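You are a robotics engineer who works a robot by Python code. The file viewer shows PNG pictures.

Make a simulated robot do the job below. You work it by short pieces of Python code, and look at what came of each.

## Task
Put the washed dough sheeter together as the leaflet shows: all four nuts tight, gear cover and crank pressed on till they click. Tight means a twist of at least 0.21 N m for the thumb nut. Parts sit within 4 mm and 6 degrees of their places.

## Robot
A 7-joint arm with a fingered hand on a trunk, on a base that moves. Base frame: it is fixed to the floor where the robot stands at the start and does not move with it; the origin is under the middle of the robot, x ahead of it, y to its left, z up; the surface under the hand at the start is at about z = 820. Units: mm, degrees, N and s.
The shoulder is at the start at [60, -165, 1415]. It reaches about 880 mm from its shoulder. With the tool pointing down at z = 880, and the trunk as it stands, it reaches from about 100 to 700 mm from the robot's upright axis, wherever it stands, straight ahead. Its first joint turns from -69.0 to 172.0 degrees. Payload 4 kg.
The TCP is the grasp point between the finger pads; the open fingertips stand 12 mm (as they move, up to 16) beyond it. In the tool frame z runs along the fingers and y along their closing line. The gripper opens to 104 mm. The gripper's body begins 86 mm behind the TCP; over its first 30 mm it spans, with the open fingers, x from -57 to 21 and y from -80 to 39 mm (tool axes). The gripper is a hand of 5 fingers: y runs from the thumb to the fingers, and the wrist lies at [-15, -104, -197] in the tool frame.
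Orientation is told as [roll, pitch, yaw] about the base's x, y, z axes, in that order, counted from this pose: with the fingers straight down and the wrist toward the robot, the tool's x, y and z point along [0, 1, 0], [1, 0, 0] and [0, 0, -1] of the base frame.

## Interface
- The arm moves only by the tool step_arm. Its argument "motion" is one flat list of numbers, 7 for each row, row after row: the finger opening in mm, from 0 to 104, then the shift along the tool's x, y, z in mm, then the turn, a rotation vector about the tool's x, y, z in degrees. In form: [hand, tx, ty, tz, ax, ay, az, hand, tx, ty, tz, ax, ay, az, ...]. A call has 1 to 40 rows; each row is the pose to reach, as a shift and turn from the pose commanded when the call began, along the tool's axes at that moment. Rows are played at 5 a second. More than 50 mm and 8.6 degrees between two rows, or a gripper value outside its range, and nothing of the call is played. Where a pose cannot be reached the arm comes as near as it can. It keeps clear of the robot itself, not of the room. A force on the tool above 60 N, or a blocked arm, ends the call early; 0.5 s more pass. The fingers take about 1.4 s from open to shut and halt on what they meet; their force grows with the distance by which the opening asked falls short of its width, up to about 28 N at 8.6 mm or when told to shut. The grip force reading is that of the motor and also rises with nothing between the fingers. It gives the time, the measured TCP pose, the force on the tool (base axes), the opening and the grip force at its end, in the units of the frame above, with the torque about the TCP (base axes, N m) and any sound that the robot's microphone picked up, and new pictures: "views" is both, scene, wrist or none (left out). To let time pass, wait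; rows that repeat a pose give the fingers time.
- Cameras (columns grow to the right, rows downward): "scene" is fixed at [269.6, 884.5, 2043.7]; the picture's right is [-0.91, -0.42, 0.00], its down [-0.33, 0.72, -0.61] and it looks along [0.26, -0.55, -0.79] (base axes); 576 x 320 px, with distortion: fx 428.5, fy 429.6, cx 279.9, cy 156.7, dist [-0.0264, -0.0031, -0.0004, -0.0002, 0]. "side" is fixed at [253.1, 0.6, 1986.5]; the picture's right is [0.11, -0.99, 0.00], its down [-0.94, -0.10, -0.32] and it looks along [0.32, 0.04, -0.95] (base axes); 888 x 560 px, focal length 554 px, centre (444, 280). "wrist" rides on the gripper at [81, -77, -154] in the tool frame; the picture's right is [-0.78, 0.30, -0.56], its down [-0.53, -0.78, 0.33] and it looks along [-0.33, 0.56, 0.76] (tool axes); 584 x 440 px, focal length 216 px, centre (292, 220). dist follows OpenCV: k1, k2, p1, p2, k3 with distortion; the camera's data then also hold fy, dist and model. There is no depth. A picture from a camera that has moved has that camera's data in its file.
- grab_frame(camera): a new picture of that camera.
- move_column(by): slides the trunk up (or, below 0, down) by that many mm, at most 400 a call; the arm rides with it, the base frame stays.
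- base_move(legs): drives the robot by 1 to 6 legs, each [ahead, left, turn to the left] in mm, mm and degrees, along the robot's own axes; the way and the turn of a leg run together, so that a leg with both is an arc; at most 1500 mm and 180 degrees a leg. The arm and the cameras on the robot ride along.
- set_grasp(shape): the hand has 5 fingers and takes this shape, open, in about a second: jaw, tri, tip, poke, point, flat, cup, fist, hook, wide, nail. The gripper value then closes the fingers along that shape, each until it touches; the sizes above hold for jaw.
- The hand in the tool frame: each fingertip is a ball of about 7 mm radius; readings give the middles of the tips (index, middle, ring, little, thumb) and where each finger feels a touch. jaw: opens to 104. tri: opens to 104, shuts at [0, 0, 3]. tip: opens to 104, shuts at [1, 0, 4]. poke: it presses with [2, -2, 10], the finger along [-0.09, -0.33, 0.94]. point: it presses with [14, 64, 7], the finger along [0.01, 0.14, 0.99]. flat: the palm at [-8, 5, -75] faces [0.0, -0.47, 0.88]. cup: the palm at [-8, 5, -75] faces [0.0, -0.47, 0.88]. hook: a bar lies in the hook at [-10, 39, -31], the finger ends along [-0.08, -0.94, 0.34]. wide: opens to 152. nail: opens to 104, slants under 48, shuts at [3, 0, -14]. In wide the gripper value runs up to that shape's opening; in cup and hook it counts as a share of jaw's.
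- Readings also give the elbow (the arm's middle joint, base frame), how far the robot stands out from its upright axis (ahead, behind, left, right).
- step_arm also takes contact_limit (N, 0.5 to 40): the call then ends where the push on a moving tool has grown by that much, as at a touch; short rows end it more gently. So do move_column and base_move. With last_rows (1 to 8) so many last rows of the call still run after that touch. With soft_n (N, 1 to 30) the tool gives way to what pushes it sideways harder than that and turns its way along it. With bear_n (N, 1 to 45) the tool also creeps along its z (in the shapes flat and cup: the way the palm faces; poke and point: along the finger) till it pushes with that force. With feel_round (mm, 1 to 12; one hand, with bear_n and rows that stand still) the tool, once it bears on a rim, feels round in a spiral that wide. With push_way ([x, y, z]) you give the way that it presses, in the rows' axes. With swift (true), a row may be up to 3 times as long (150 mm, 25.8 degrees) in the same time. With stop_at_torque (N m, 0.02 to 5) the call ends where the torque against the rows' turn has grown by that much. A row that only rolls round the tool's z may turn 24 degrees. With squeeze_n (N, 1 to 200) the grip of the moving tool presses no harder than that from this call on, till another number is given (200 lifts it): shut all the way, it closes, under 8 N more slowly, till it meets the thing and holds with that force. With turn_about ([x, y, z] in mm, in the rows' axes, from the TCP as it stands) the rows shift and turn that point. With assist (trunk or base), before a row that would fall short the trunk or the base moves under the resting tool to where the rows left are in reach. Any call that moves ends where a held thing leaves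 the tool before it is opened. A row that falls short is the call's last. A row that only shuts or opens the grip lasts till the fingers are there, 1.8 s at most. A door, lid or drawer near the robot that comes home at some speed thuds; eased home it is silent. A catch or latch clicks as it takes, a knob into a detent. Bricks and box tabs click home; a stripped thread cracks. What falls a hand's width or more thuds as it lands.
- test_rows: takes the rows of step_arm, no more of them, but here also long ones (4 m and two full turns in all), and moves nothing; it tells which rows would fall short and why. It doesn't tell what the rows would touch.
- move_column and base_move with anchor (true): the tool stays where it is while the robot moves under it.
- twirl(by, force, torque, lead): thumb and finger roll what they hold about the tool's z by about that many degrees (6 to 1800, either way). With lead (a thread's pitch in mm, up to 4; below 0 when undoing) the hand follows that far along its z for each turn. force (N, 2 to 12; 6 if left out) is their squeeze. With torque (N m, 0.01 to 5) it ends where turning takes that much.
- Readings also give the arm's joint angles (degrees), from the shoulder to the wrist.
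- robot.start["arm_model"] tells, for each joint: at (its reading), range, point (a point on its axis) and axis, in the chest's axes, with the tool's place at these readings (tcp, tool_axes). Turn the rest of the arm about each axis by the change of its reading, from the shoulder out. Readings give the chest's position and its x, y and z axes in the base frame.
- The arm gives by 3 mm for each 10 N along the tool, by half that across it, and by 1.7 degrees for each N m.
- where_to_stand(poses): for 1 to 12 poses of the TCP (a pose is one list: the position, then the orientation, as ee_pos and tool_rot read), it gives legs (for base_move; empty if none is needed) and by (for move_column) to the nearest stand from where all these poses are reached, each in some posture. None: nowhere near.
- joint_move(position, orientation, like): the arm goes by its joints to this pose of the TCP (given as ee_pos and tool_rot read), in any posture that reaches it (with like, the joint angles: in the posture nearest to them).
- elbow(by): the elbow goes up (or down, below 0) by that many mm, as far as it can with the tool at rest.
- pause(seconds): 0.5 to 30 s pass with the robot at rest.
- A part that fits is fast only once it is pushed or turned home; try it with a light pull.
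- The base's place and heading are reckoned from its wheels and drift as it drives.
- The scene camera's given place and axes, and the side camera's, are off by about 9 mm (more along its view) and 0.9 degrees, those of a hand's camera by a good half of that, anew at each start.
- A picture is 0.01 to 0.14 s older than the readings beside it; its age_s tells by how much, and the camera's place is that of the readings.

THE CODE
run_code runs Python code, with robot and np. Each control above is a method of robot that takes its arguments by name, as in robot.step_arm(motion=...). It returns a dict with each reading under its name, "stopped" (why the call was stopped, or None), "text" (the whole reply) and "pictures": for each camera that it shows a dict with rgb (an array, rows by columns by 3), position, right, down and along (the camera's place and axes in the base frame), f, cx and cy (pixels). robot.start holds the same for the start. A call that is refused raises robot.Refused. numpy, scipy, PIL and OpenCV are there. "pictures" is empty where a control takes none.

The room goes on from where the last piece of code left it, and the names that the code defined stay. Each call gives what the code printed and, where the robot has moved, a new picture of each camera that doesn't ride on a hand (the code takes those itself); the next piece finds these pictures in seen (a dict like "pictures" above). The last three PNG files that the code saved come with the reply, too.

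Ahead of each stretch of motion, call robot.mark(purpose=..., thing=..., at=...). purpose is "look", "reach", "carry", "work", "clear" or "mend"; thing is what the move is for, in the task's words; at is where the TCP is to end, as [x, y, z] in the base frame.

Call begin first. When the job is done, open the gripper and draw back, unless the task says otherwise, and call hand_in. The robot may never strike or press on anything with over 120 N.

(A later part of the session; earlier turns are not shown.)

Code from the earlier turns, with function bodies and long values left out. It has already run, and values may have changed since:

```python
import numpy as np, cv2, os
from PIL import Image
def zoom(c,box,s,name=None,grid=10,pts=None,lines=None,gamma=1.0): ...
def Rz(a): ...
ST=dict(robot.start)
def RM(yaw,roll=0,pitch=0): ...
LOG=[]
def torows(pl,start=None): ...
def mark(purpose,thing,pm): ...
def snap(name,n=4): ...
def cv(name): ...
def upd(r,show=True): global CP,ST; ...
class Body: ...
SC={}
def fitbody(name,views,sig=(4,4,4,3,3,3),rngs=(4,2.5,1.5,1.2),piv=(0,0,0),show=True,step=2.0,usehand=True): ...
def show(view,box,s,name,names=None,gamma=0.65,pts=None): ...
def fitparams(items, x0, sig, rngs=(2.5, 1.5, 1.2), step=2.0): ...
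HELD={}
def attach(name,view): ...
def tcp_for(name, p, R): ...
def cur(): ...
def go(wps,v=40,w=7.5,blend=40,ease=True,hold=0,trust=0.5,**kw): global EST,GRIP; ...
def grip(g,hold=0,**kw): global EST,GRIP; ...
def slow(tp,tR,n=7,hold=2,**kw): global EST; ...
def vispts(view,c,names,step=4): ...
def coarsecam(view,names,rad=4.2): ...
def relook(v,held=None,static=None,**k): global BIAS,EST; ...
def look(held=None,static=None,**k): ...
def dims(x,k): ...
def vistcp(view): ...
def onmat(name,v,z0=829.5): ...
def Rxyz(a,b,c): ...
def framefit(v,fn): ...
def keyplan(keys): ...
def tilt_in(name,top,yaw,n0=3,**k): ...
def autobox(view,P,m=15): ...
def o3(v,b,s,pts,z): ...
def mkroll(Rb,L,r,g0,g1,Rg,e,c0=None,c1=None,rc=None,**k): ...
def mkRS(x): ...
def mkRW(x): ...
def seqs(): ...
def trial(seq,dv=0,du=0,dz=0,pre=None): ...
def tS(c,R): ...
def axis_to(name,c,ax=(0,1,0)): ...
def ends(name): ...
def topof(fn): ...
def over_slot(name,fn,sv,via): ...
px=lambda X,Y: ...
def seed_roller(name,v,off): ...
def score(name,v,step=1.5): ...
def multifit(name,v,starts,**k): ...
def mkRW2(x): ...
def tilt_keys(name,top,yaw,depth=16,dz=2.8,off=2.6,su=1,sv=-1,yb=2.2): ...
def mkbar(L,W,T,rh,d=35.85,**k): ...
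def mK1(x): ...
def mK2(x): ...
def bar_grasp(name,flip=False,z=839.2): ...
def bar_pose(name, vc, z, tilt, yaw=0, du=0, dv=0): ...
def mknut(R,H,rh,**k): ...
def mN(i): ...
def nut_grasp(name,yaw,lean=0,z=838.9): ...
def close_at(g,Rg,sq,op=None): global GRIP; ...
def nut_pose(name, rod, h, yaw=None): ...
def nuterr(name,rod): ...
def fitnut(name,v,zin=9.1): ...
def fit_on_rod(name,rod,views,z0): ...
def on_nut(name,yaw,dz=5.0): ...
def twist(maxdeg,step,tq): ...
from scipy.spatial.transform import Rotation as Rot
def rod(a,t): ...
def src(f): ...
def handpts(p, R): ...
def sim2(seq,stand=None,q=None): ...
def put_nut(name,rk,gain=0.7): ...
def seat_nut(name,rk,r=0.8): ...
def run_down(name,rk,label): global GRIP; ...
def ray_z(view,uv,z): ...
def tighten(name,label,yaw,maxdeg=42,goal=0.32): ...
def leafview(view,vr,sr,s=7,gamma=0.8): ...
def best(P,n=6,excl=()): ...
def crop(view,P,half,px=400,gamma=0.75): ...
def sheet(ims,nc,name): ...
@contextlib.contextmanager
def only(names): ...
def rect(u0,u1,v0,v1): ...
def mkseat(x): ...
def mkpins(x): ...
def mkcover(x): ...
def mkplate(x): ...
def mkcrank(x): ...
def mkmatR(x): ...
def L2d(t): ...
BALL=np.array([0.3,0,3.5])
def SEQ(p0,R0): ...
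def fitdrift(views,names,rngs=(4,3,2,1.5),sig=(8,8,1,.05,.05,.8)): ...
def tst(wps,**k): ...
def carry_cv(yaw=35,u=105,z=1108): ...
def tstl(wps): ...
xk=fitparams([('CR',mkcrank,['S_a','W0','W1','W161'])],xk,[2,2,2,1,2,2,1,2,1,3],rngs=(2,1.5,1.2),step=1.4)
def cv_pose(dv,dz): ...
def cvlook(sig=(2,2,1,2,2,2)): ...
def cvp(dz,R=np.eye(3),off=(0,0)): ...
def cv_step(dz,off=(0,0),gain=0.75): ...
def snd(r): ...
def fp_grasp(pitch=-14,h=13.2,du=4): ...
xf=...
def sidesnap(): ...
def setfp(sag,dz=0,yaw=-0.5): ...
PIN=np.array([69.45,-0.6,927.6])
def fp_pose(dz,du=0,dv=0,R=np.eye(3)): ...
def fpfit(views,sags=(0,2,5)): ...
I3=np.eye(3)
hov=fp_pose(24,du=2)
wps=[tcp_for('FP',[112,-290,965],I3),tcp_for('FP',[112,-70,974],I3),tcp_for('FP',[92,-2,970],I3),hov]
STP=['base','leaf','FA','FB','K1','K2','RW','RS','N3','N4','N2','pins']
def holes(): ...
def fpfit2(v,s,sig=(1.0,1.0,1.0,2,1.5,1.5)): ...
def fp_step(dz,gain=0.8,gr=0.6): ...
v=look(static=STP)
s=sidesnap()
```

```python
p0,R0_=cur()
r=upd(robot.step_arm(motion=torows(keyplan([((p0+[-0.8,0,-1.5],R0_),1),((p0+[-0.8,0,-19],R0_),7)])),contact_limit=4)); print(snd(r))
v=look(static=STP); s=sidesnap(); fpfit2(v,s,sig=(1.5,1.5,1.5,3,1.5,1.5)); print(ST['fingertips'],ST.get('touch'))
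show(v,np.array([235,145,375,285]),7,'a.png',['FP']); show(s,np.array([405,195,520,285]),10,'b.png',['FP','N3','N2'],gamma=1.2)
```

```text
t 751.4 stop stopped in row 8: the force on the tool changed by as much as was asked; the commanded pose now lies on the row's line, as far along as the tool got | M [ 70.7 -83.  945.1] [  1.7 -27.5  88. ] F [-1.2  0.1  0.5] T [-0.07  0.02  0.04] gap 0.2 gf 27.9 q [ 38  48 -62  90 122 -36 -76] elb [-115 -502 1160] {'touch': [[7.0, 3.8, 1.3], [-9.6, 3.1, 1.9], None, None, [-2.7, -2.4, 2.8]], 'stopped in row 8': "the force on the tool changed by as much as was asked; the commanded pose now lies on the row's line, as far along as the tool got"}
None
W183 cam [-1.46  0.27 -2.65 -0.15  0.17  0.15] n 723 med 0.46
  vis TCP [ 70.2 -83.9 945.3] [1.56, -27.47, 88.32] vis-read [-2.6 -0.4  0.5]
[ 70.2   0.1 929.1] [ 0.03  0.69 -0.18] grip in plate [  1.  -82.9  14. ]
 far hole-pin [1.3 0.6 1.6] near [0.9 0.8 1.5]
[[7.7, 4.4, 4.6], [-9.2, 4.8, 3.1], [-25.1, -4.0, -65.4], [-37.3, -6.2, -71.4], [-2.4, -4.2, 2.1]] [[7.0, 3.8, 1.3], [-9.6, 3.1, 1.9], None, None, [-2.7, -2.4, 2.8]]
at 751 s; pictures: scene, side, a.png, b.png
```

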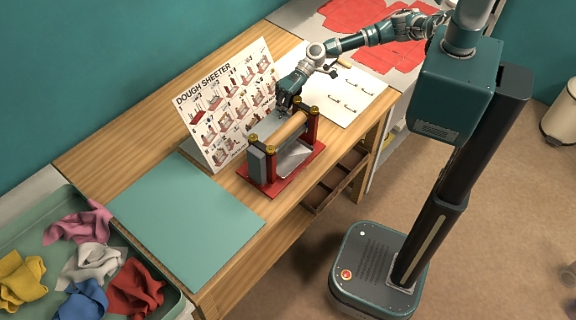

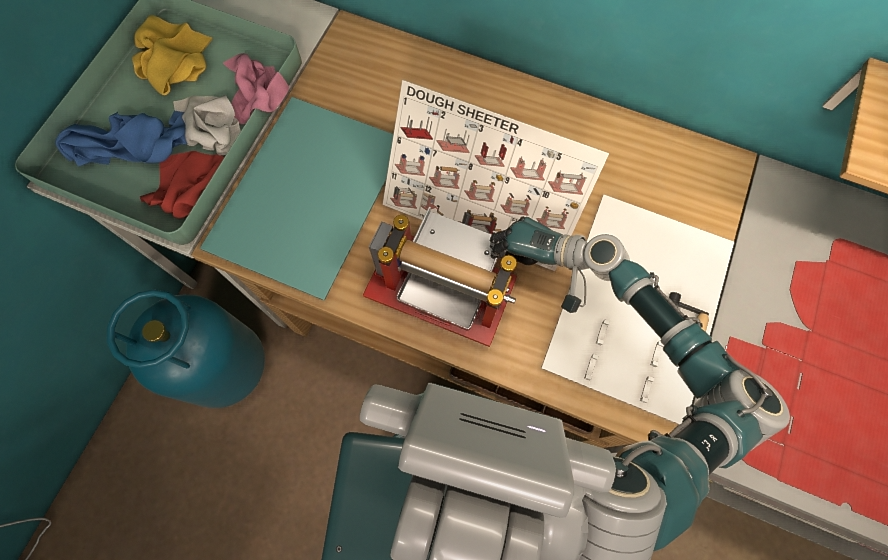

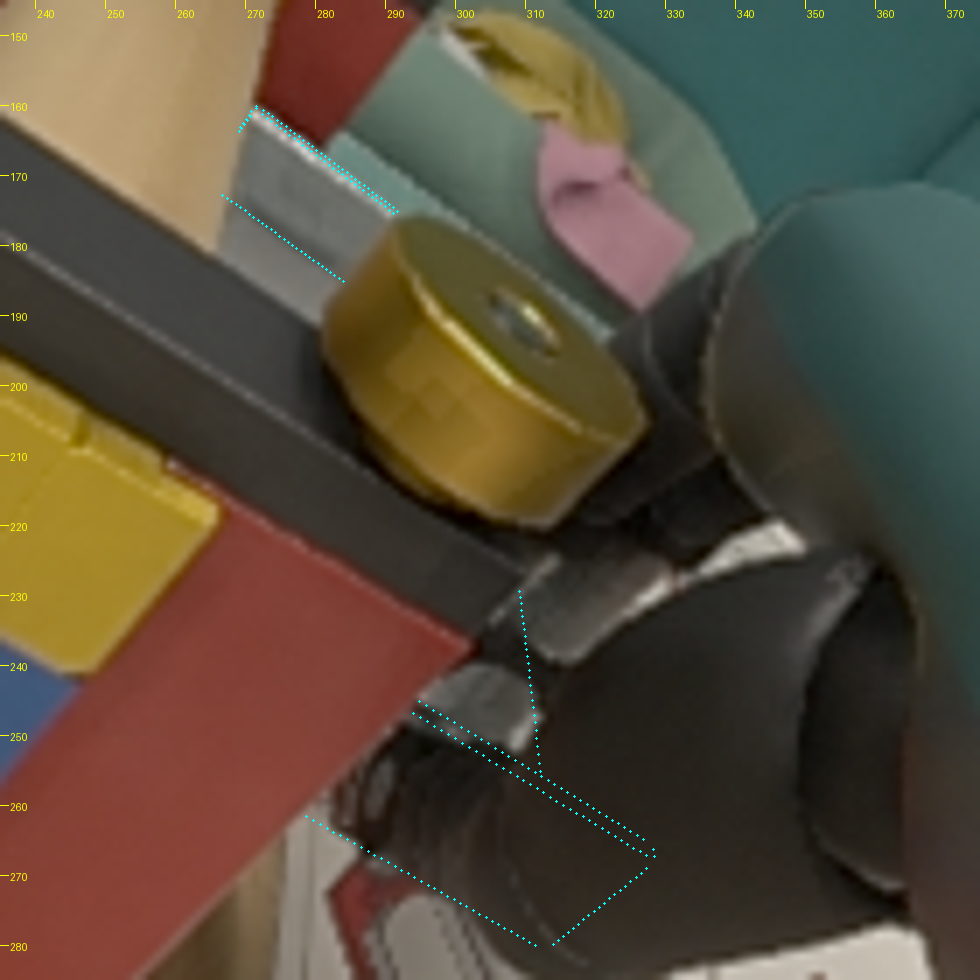

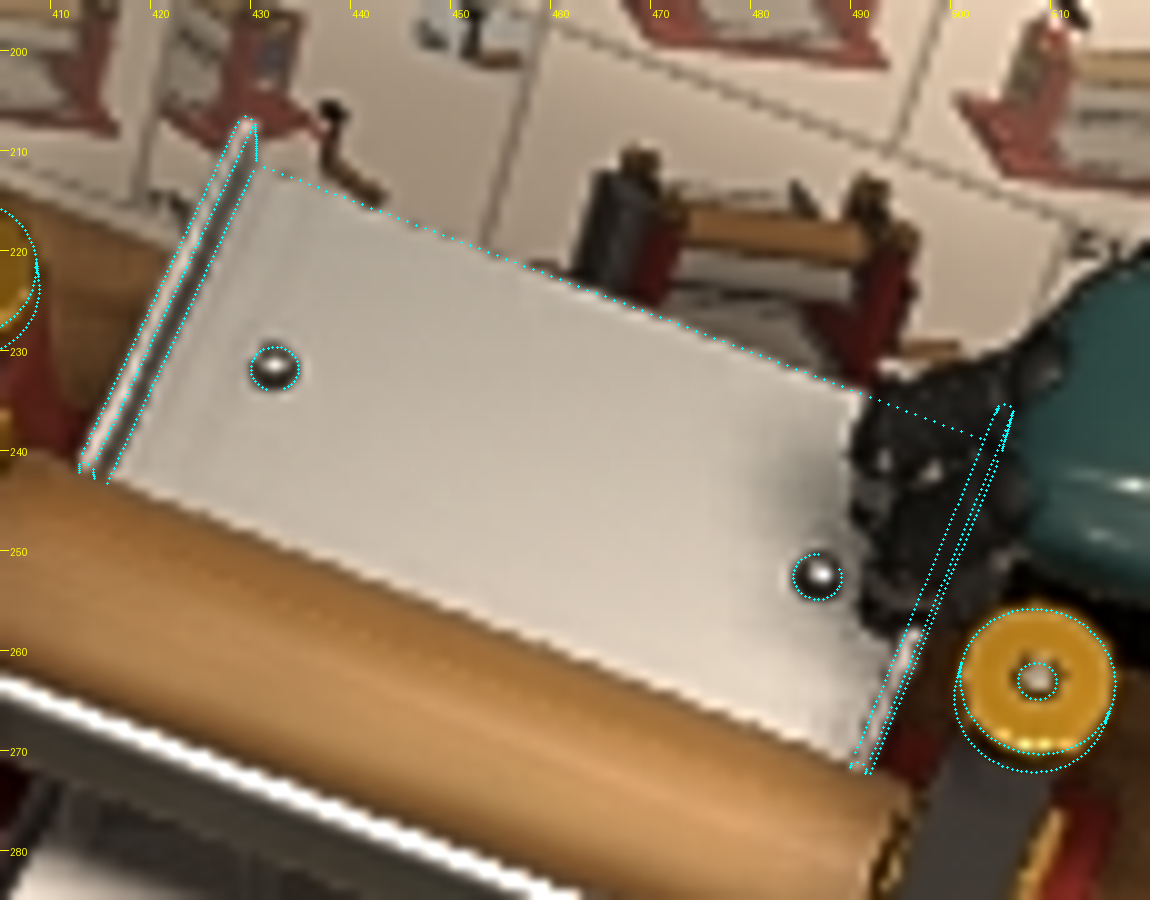

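```python
p0,R0_=cur(); mark('clear','let go of the feed plate',p0+[10,0,70])
grip(13); HELD.clear()
s=sidesnap(); fitbody('FP',[s],sig=(1.5,1.5,.3,.2,.2,1),rngs=(1.5,1.2),step=1.4); holes()
def cr_grasp(lean=13,dx=15.7):
    b=SC['CR']; R=b.R@RM(-90)@Rot.from_euler('y',lean,degrees=True).as_matrix(); return b.p+b.R@[dx,0,0.3]-R@BALL,R
gcr,Rcr=cr_grasp(); Rcr2=Rz(90)@Rcr; pcr=np.array([1.0,-139.6,915.8])-Rcr2@BALL
print(np.round(gcr,1),np.round(Rcr[:,2],2),np.round(pcr,1))
p0,R0_=cur()
wps=[(p0+[5,-2,30],R0_,13),(p0+[25,-20,90],R0_,20),((110,-330,1030),RM(0),50),(gcr+[-10,0,55],Rcr,70)]
rest=[(gcr,Rcr),(gcr+[0,0,70],Rcr),(pcr+[0,-70,5],Rcr2),(pcr,Rcr2)]
tst(wps+rest[:1]); tstl(wps+rest); sim2([('to',wps),('down',rest[:1]),('carry',rest[1:])])
```

```text
t 752.9 stop None | M [ 70.5 -84.3 945.5] [  1.8 -27.4  87.9] F [ 0.9 -0.3 -0.1] T [-0.02 -0.02 -0.02] gap 15.4 gf 0.1 q [ 38  48 -62  90 122 -37 -76] elb [-116 -503 1157] {'mean force': [-0.14, -0.11, 0.29]}
FP p [ 69.18   0.41 929.08] rpy [0.06 0.66 0.58] n 512 med 0.17 sd [0.32 0.14 0.32 0.21 0.21 0.24]
 far hole-pin [-0.5  0.9  1.5] near [0.6 1.1 1.4]
[ 166.6 -465.7  843.3] [ 0.22 -0.   -0.97] [   1.  -140.7  919.1]
30 every row is in reach
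every row is in reach
 to     err    0 clear   82 lim  22 leaf arm 109 hand  80 cam 140 [ 32  58 -53  89  27 -92 140] [-145 -546 1184]
 down   err    0 clear  147 lim  25 leaf arm 151 hand 169 cam 155 [ 31  51 -54  78  23 -85 139] [-141 -521 1157]
 carry  err    0 clear   53 lim  16 leaf arm 155 hand 143 cam 137 [ 28  50 -69 124   6 -73  95] [-151 -515 1140]
at 753 s; pictures: scene, side
```

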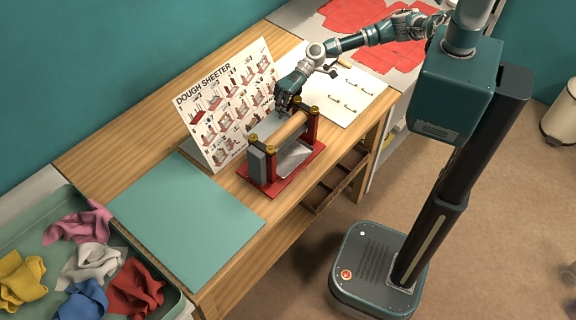

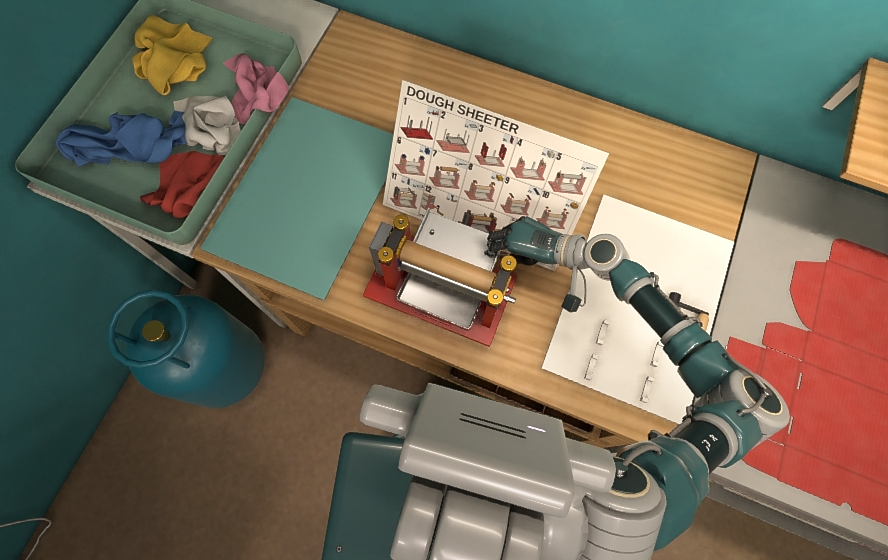

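```python
mark('reach','crank',gcr)
go(wps)
upd(robot.set_grasp(shape='tip')); GRIP=104
STR=['leaf','matR','CR','base','FA']
v=look(static=STR); s=sidesnap()
show(v,np.array([0,0,584,440]),2.4,'a.png',STR)
print(ST['fingertips'])
```

```text
t 759.2 stop None | M [ 157.1 -464.8  899.9] [ 13.   -0.1 -90.2] F [-0.1  0.2 -0.3] T [-0.01 -0.    0.01] gap 66.3 gf 0.1 q [ 38  59 -62  89  30 -91 143] elb [-137 -547 1201] {}
t 760.1 stop None | M [ 157.9 -464.4  899.4] [ 12.9   0.  -90. ] F [ 0.8  0.4 -0.4] T [0.   0.   0.02] gap 96.9 gf 0.1 q [ 38  59 -62  89  31 -91 143] elb [-136 -548 1198] {}
W184 cam [-0.53  0.66 -1.46 -0.05 -0.41  0.1 ] n 196 med 0.24
  vis TCP [ 159.9 -464.1  899.2] [12.49, -0.16, -90.13] vis-read [-0.4  0.2  0.2]
[[1.1, 57.8, 1.8], [-9.2, -3.3, -44.9], [-25.6, -7.1, -56.0], [-35.4, -7.8, -61.9], [0.6, -59.0, 0.7]]
at 761 s; pictures: scene, side, a.png
```

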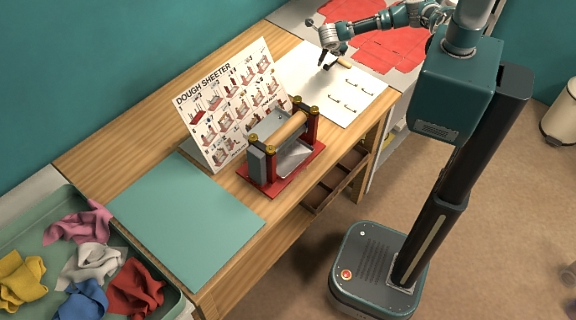

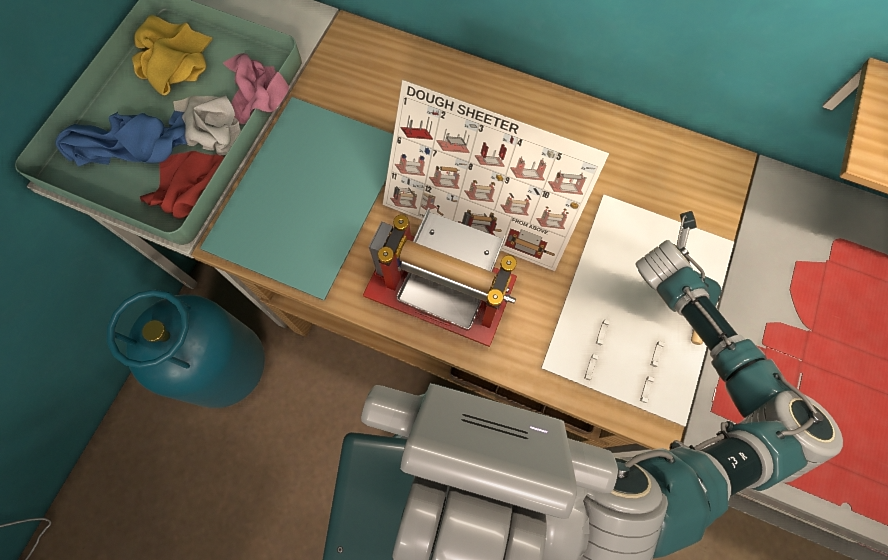

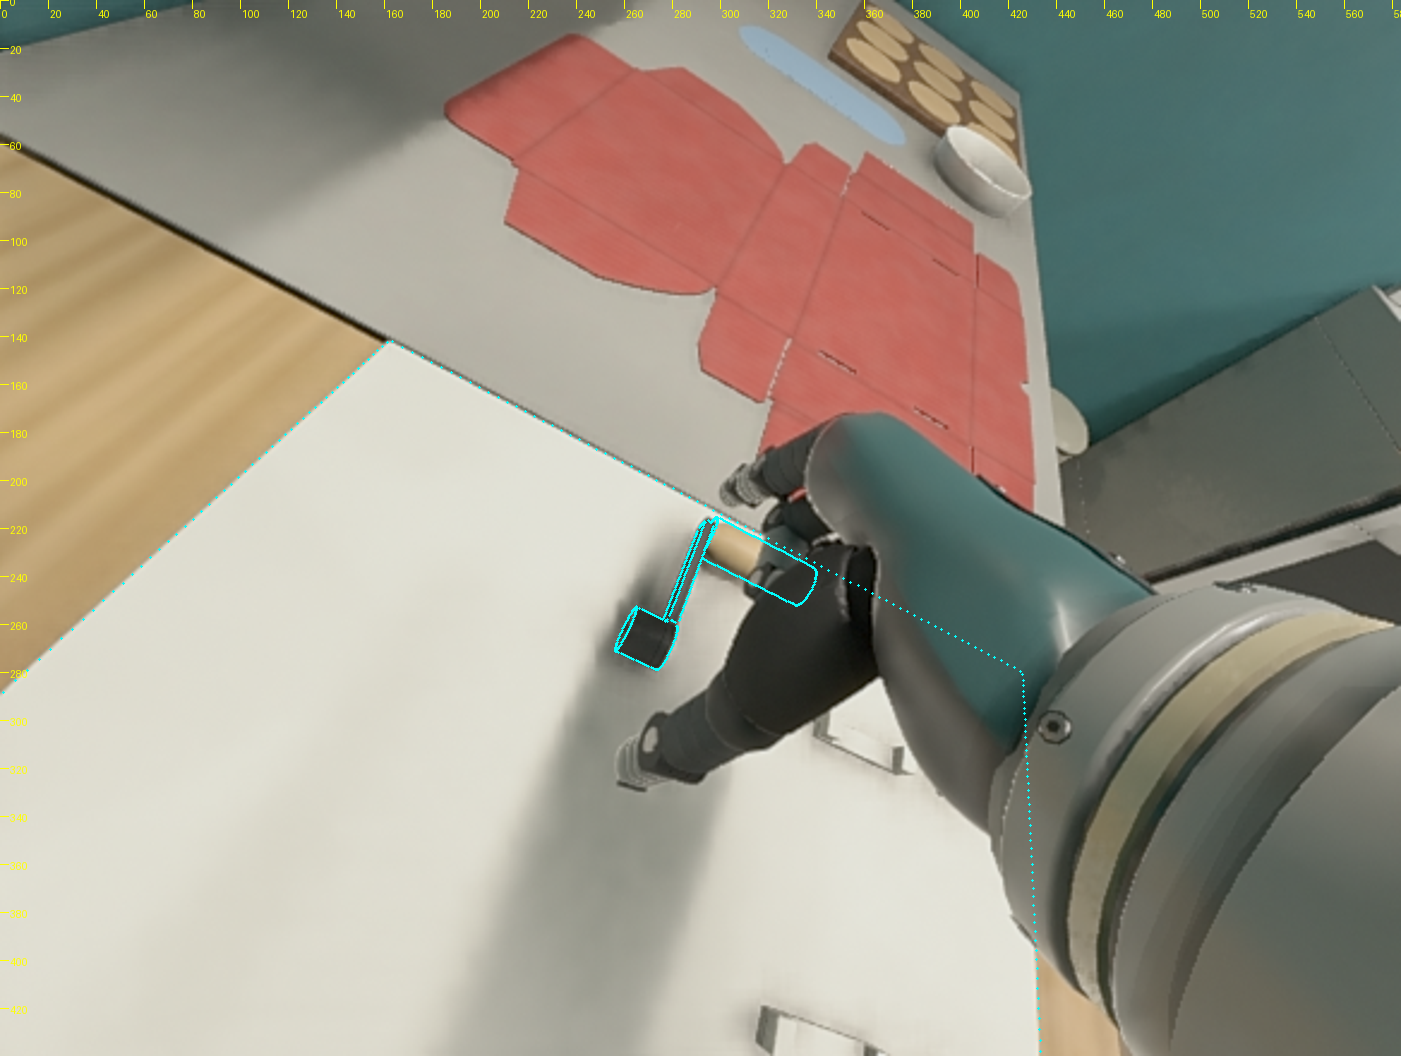

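```python
with only(['matR','CR','leaf']):
    xk=fitparams([('CR',mkcrank,['S_a','W1','W161','W176','W177','W184'])],xk,[1,1,1,.5,1,1,.5,1,.5,1],rngs=(1.5,1.2),step=1.4)
gcr,Rcr=cr_grasp(); p0,R0_=cur()
pl=[]
tgt=gcr+[0,0,16]
for t in (0.1,0.28,0.48,0.68,0.86,0.96,1,1,1): pl.append((p0+(tgt-p0)*t,Rcr,max(38,104-75*t)))
upd(robot.step_arm(motion=torows(pl))); GRIP=38
v=look(static=STR); print(np.round(cur()[0]-gcr,1),ST['fingertips'])
show(v,np.array([240,190,350,310]),8,'a.png',['CR'])
```

```text
x [152.14, -465.71, -0.12, 11.43, 21.41, 67.52, 5.06, 12.85, 11.97, 63.29] 
 sd [0.09, 0.13, 0.11, 0.08, 0.16, 0.17, 0.12, 0.31, 0.05, 0.25] n 1922 med 0.21
t 765.4 stop None | M [ 166.3 -466.1  859.3] [ 13.6   0.  -90. ] F [-0.1  0.3 -0.7] T [-0.02 -0.01 -0.04] gap 38.5 gf 0.1 q [ 36  55 -63  82  28 -86 143] elb [-135 -536 1180] {'mean force': [0.41, 0.11, -0.29]}
W185 cam [ 0.54  1.69  0.01 -0.09 -0.33  0.03] n 97 med 0.21
  vis TCP [ 166.8 -466.7  858.1] [13.38, -0.21, -90.17] vis-read [-0.7 -0.5 -0.9]
[ 0.  -1.  14.6] [[-0.5, 25.1, 4.5], [-8.6, -4.4, -48.0], [-25.0, -6.4, -54.7], [-35.4, -7.8, -61.9], [-0.4, -26.2, 1.5]]
at 765 s; pictures: scene, side, a.png
```

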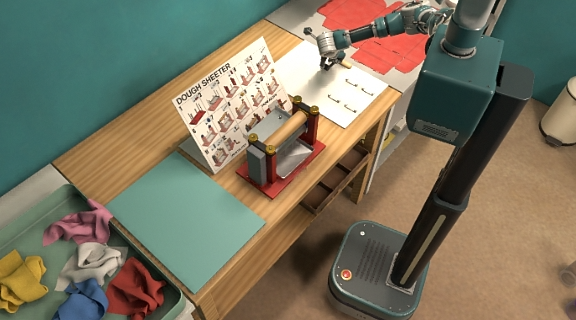

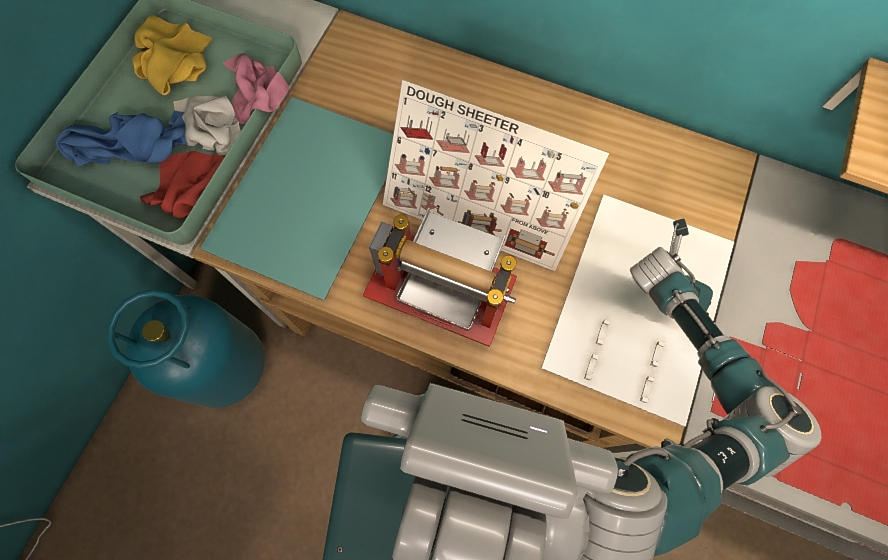

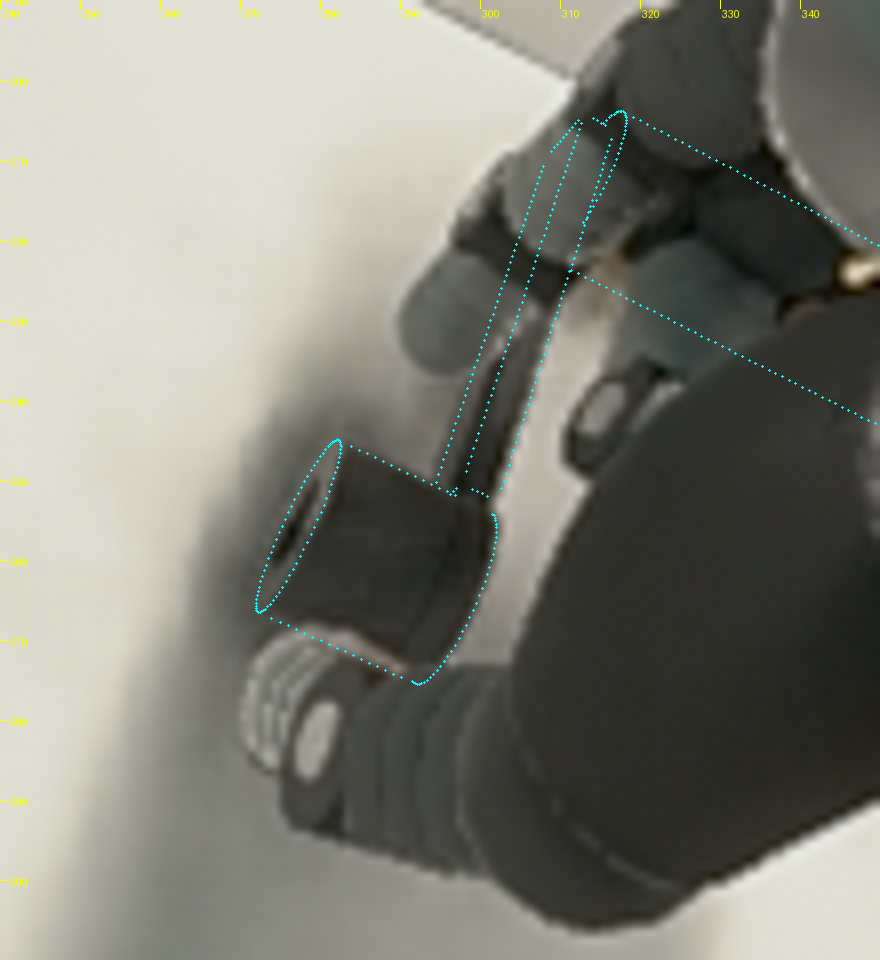

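```python
g2=gcr+[0.5,0.3,-0.5]
slow(g2,Rcr,n=3,hold=0)
close_at(g2,Rcr,200,op=34)
print(ST['fingertips'],ST.get('touch'))
v=look(static=['matR','CR']); fitbody('CR',[v],sig=(1.5,1.5,.4,1,1,2),rngs=(2.5,1.5,1.2),step=1.0,piv=(15,0,0)); attach('CR',v)
tp,tR=cur(); b=SC['CR']; print('ball in crank',np.round(b.R.T@(tp+tR@BALL-b.p),1))
show(v,np.array([250,190,350,300]),9,'a.png',['CR'])
```

```text
t 766.4 stop None | M [ 166.8 -466.5  843.1] [ 13.1   0.5 -89.9] F [0.5 0.5 0.2] T [0.01 0.01 0.02] gap 39.0 gf 0.0 q [ 35  54 -63  79  27 -84 143] elb [-129 -528 1171] {}
t 768.4 stop None | M [ 167.1 -464.9  844.7] [ 13.2  -0.4 -90.1] F [-1.2 -0.2  3.2] T [-0.01  0.04  0.  ] gap 15.1 gf 28.1 q [ 36  53 -63  79  27 -85 143] elb [-131 -524 1172] {'mean force': [-0.31, -0.28, 2.77], 'touch': [[0.0, 11.8, 5.7], None, None, None, [-0.1, -12.3, 3.8]]}
[[-0.2, 14.9, 3.4], [-7.3, -2.8, -54.6], [-25.3, -6.6, -62.2], [-36.0, -7.2, -67.6], [-0.1, -16.4, 2.0]] [[0.0, 11.8, 5.7], None, None, None, [-0.1, -12.3, 3.8]]
W186 cam [ 0.79  0.75  1.96 -0.04 -0.06  0.07] n 75 med 0.21
  vis TCP [ 167.7 -466.6  843.7] [13.04, -0.33, -89.98] vis-read [-0.3 -2.  -1.4]
CR p [ 151.32 -467.36  838.05] rpy [1.05 1.7  1.75] n 130 med 0.28 sd [0.61 1.57 2.41 1.45 1.25 1.01]
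ball in crank [17.4  0.3  2.8]
at 768 s; pictures: scene, side, a.png
```

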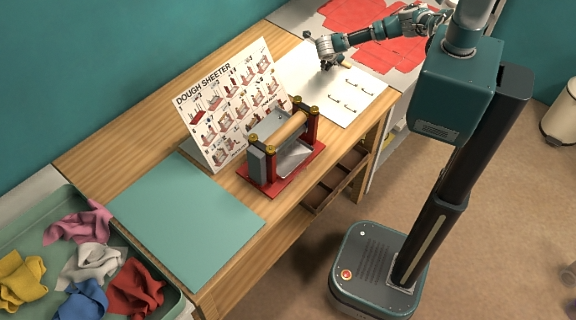

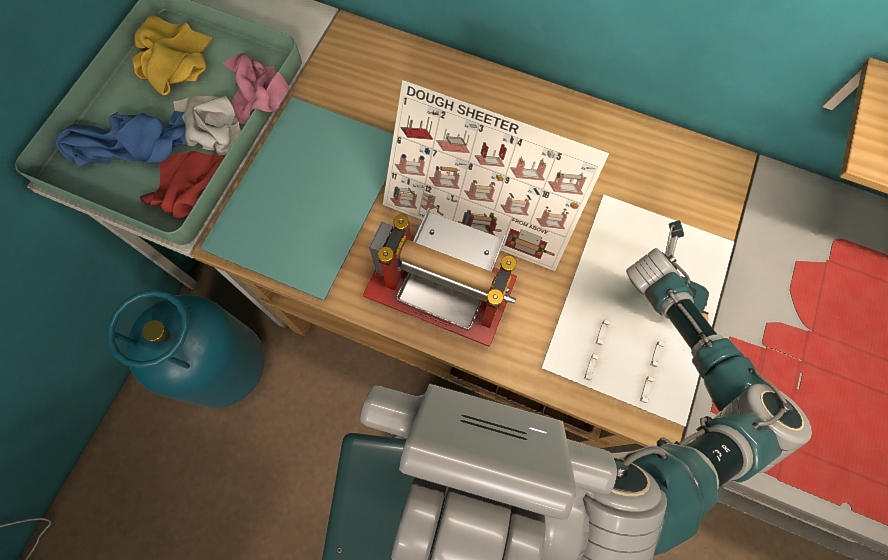

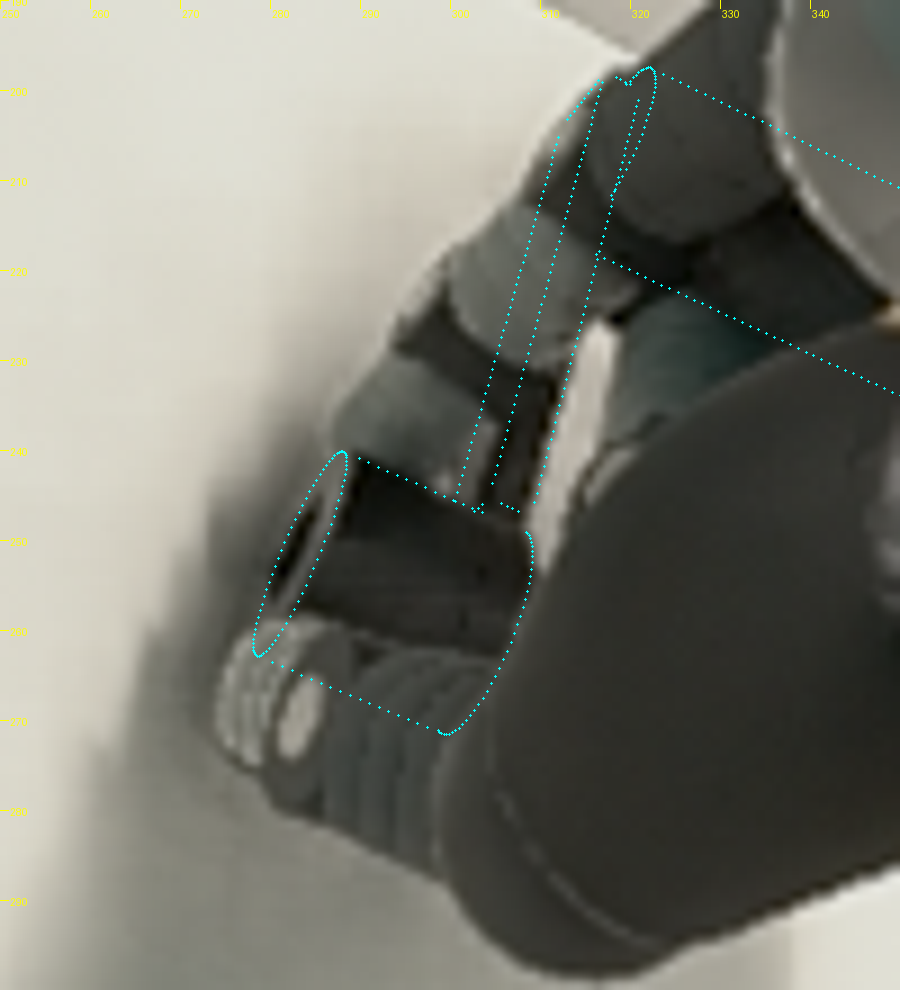

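```python
b=SC['CR']; b.R=Rz(0.5); b.p=np.array([151.8,-466.3,839.8])
with only(['CR','matR']): fitbody('CR',[v],sig=(1.5,1.5,.02,.02,.02,1.5),rngs=(2,1.5,1.2),step=1.0,piv=(15,0,0))
attach('CR',v); tp,tR=cur(); print('ball in crank',np.round(b.R.T@(tp+tR@BALL-b.p),1))
RSb=SC['RS']; STUB=RSb.R@RSb.cyls[2][0]+RSb.p; AXS=RSb.R@(RSb.cyls[2][1]-RSb.cyls[2][0]); AXS/=np.linalg.norm(AXS); print(STUB,AXS)
def cr_pose(gap,off=(0,0,0),R=None):
    # socket face 'gap' mm short of the stub's end
    R=Rz(90) if R is None else R
    return tcp_for('CR',STUB-[0,gap,0]+np.array(off)-R@[xk[4],0,0],R)
hov=cr_pose(14); p0,R0_=cur()
wps=[(p0+[0,0,60],R0_),(hov[0]+[25,-85,8],Rz(-20)@hov[1]),(hov[0]+[0,-25,0],hov[1]),hov]
tst(wps+[cr_pose(-16)]); sim2([('carry',wps)])
mark('carry','crank onto the steel roller\'s stub',cr_pose(-13.8)[0])
go(wps,hold=2)
STC=['base','FA','K1','RW','RS','N3','N4','matR','FP','leaf','W1','W2','U1','U2','Y1','Y2']
STC=[k for k in STC if k in('base','FA','K1','RW','RS','N3','N4','matR','FP','leaf')]
v=look(static=STC); s=sidesnap()
show(v,np.array([200,160,380,340]),6,'a.png',['CR']+STC); show(s,np.array([470,230,600,340]),9,'b.png',['CR','RS','N3','N4'],gamma=1.0)
print(ST['fingertips'],ST.get('touch'))
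```

```text
CR p [ 152.11 -466.16  839.8 ] rpy [0.   0.   1.29] n 131 med 0.37 sd [0.18 0.42 0.02 0.02 0.02 0.9 ]
ball in crank [16.7 -0.8  0.6]
[   1.23065709 -147.52218317  915.82454746] [-0.00554631  0.99998383  0.00125796]
17 every row is in reach
 carry  err    0 clear   74 lim  17 leaf arm 155 hand 147 cam 133 [ 33  55 -76 126   6 -71 101] [-144 -536 1172]
t 772.4 stop None | M [   1.5 -167.4  918.9] [13.1 -0.1 -1.5] F [-0.1 -0.9 -0.4] T [0.02 0.05 0.01] gap 10.0 gf 28.3 q [ 38  55 -81 126   6 -72 104] elb [-133 -533 1176] {'mean force': [-0.03, 0.04, -0.97], 'touch': [[-1.2, 6.0, 8.0], None, None, None, [-1.2, -5.6, 7.3]]}
W187 cam [ 0.43  3.66 -0.39 -0.08  0.09 -0.02] n 703 med 0.36
  vis TCP [   0.7 -165.9  919.1] [13.23, -0.21, -1.42] vis-read [-1.3  0.2 -0.8]
[[2.9, 5.8, 1.4], [-8.5, -0.9, -58.3], [-24.3, -4.7, -64.8], [-36.2, -5.6, -70.1], [1.9, -4.8, -1.2]] [[-1.2, 6.0, 8.0], None, None, None, [-1.2, -5.6, 7.3]]
at 772 s; pictures: scene, side, a.png, b.png
```

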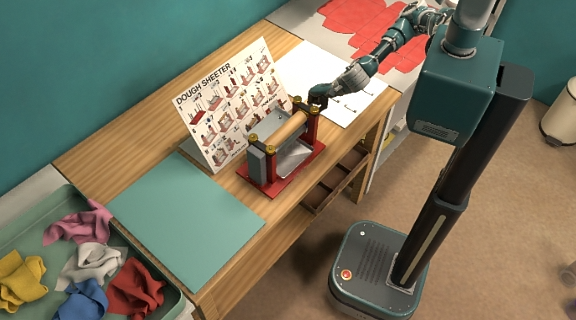

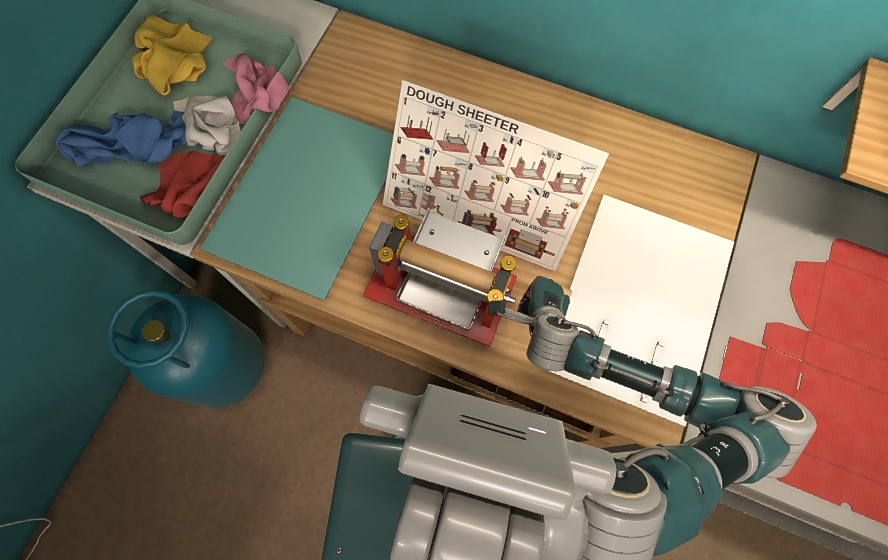

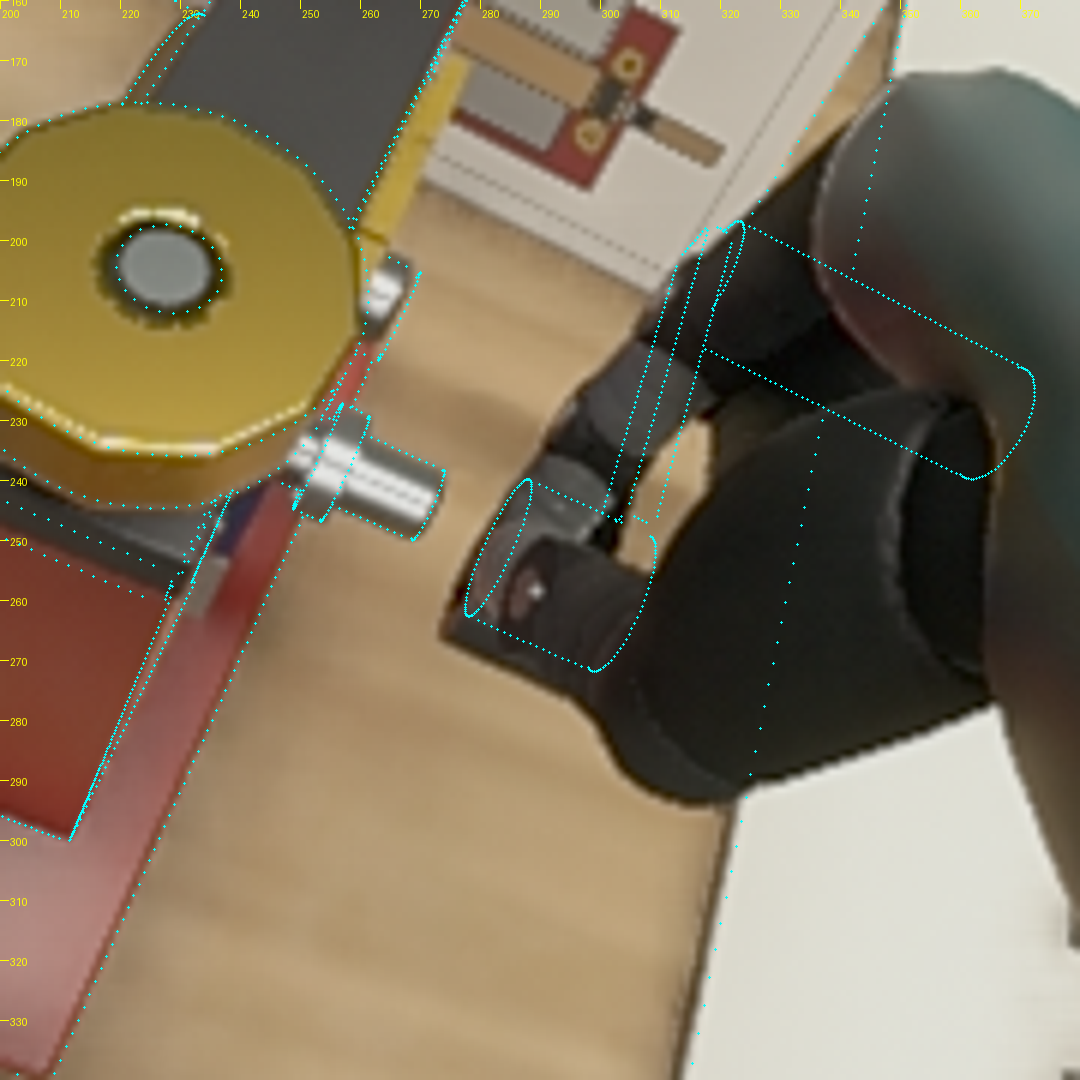

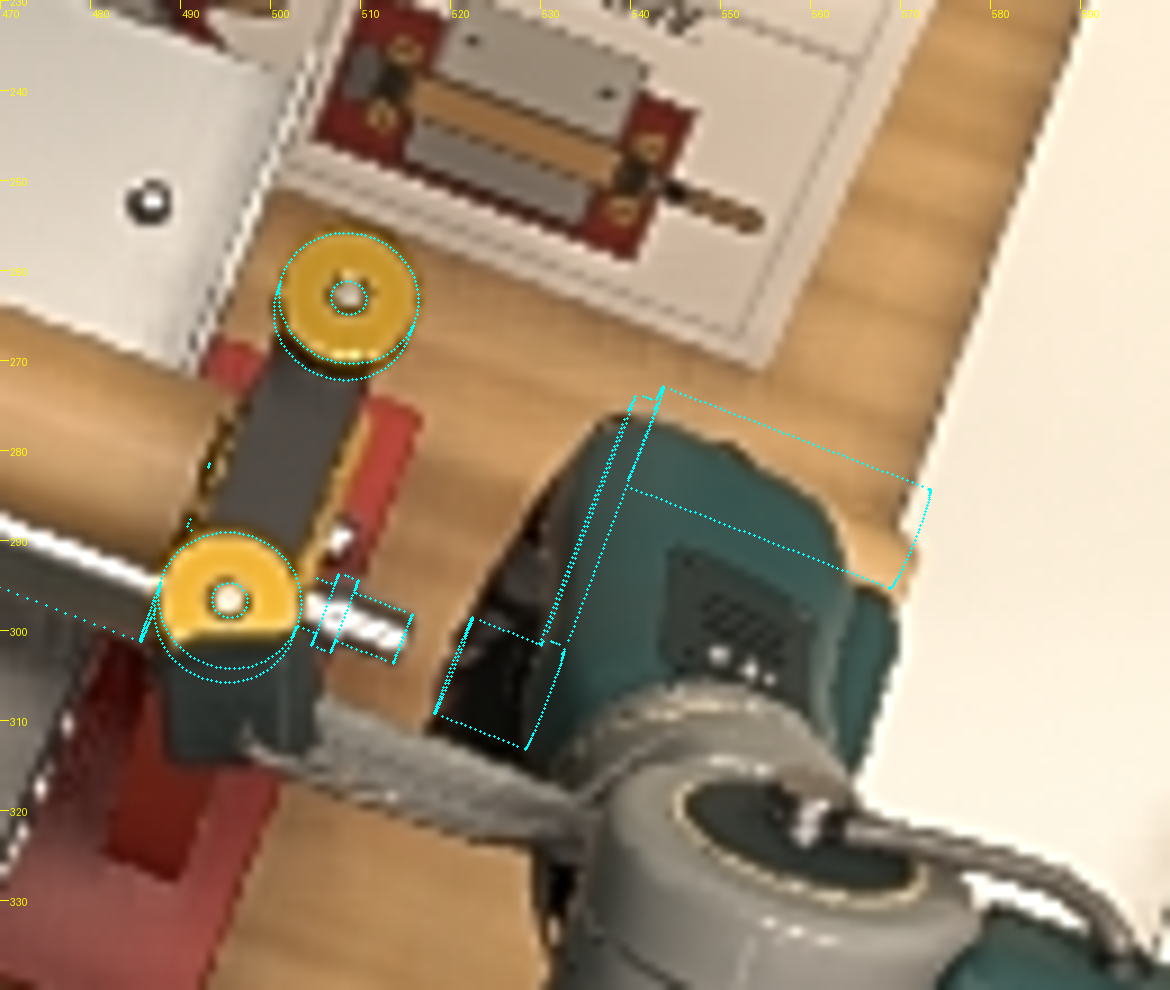

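```python
print(LOG[-1])
zoom(cv(v),np.array([255,205,335,300]),12,gamma=0.42).save('a.png')
snap('C_d',16); zoom(cv('C_d'),np.array([295,60,375,140]),12,gamma=0.8).save('b.png')
W=Image.new('RGB',(1600,900)); W.paste(zoom(cv(v),np.array([0,0,584,440]),1.6,gamma=0.7),(0,0)); W.paste(zoom(cv(s),np.array([500,270,580,380]),8,gamma=0.6),(940,0)); W.save('c.png')
```

```text
time_s: 772.4
ee_pos: [576.5, -135.0, 919.4]
tool_rot: [13.1, -0.1, -17.7]
ft_force: [-0.3, -0.8, -0.4]
mean force: [-0.03, 0.04, -0.97]
torque: [0.03, 0.04, 0.01]
finger_gap: 10.0
grip_force: 28.3
shape: tip
fingertips: [[2.9, 5.8, 1.4], [-8.5, -0.9, -58.3], [-24.3, -4.7, -64.8], [-36.2, -5.6, -70.1], [1.9, -4.8, -1.2]]
touch: [[-1.2, 6.0, 8.0], -, -, -, [-1.2, -5.6, 7.3]]
joint angles: [37.5, 54.9, -80.8, 126.0, 6.1, -71.6, 103.9]
elbow: [345.5, -448.9, 1175.4]
joints allow a turn about the tool's z of: [90.0, -350.0]
trunk travel left (down, up): [-838.0, 72.0]
robot x, y, heading: [160.0, -15.5, -0.9]
stands out: [455.0, 240.0, 240.0, 503.0]
chest position: [162.2, -18.5, 1343.1]
chest axes: [[0.9999, -0.0139, -0.0016], [0.014, 0.9999, 0.0029], [0.0016, -0.0029, 1.0]]
at 772 s; pictures: a.png, b.png, c.png
```

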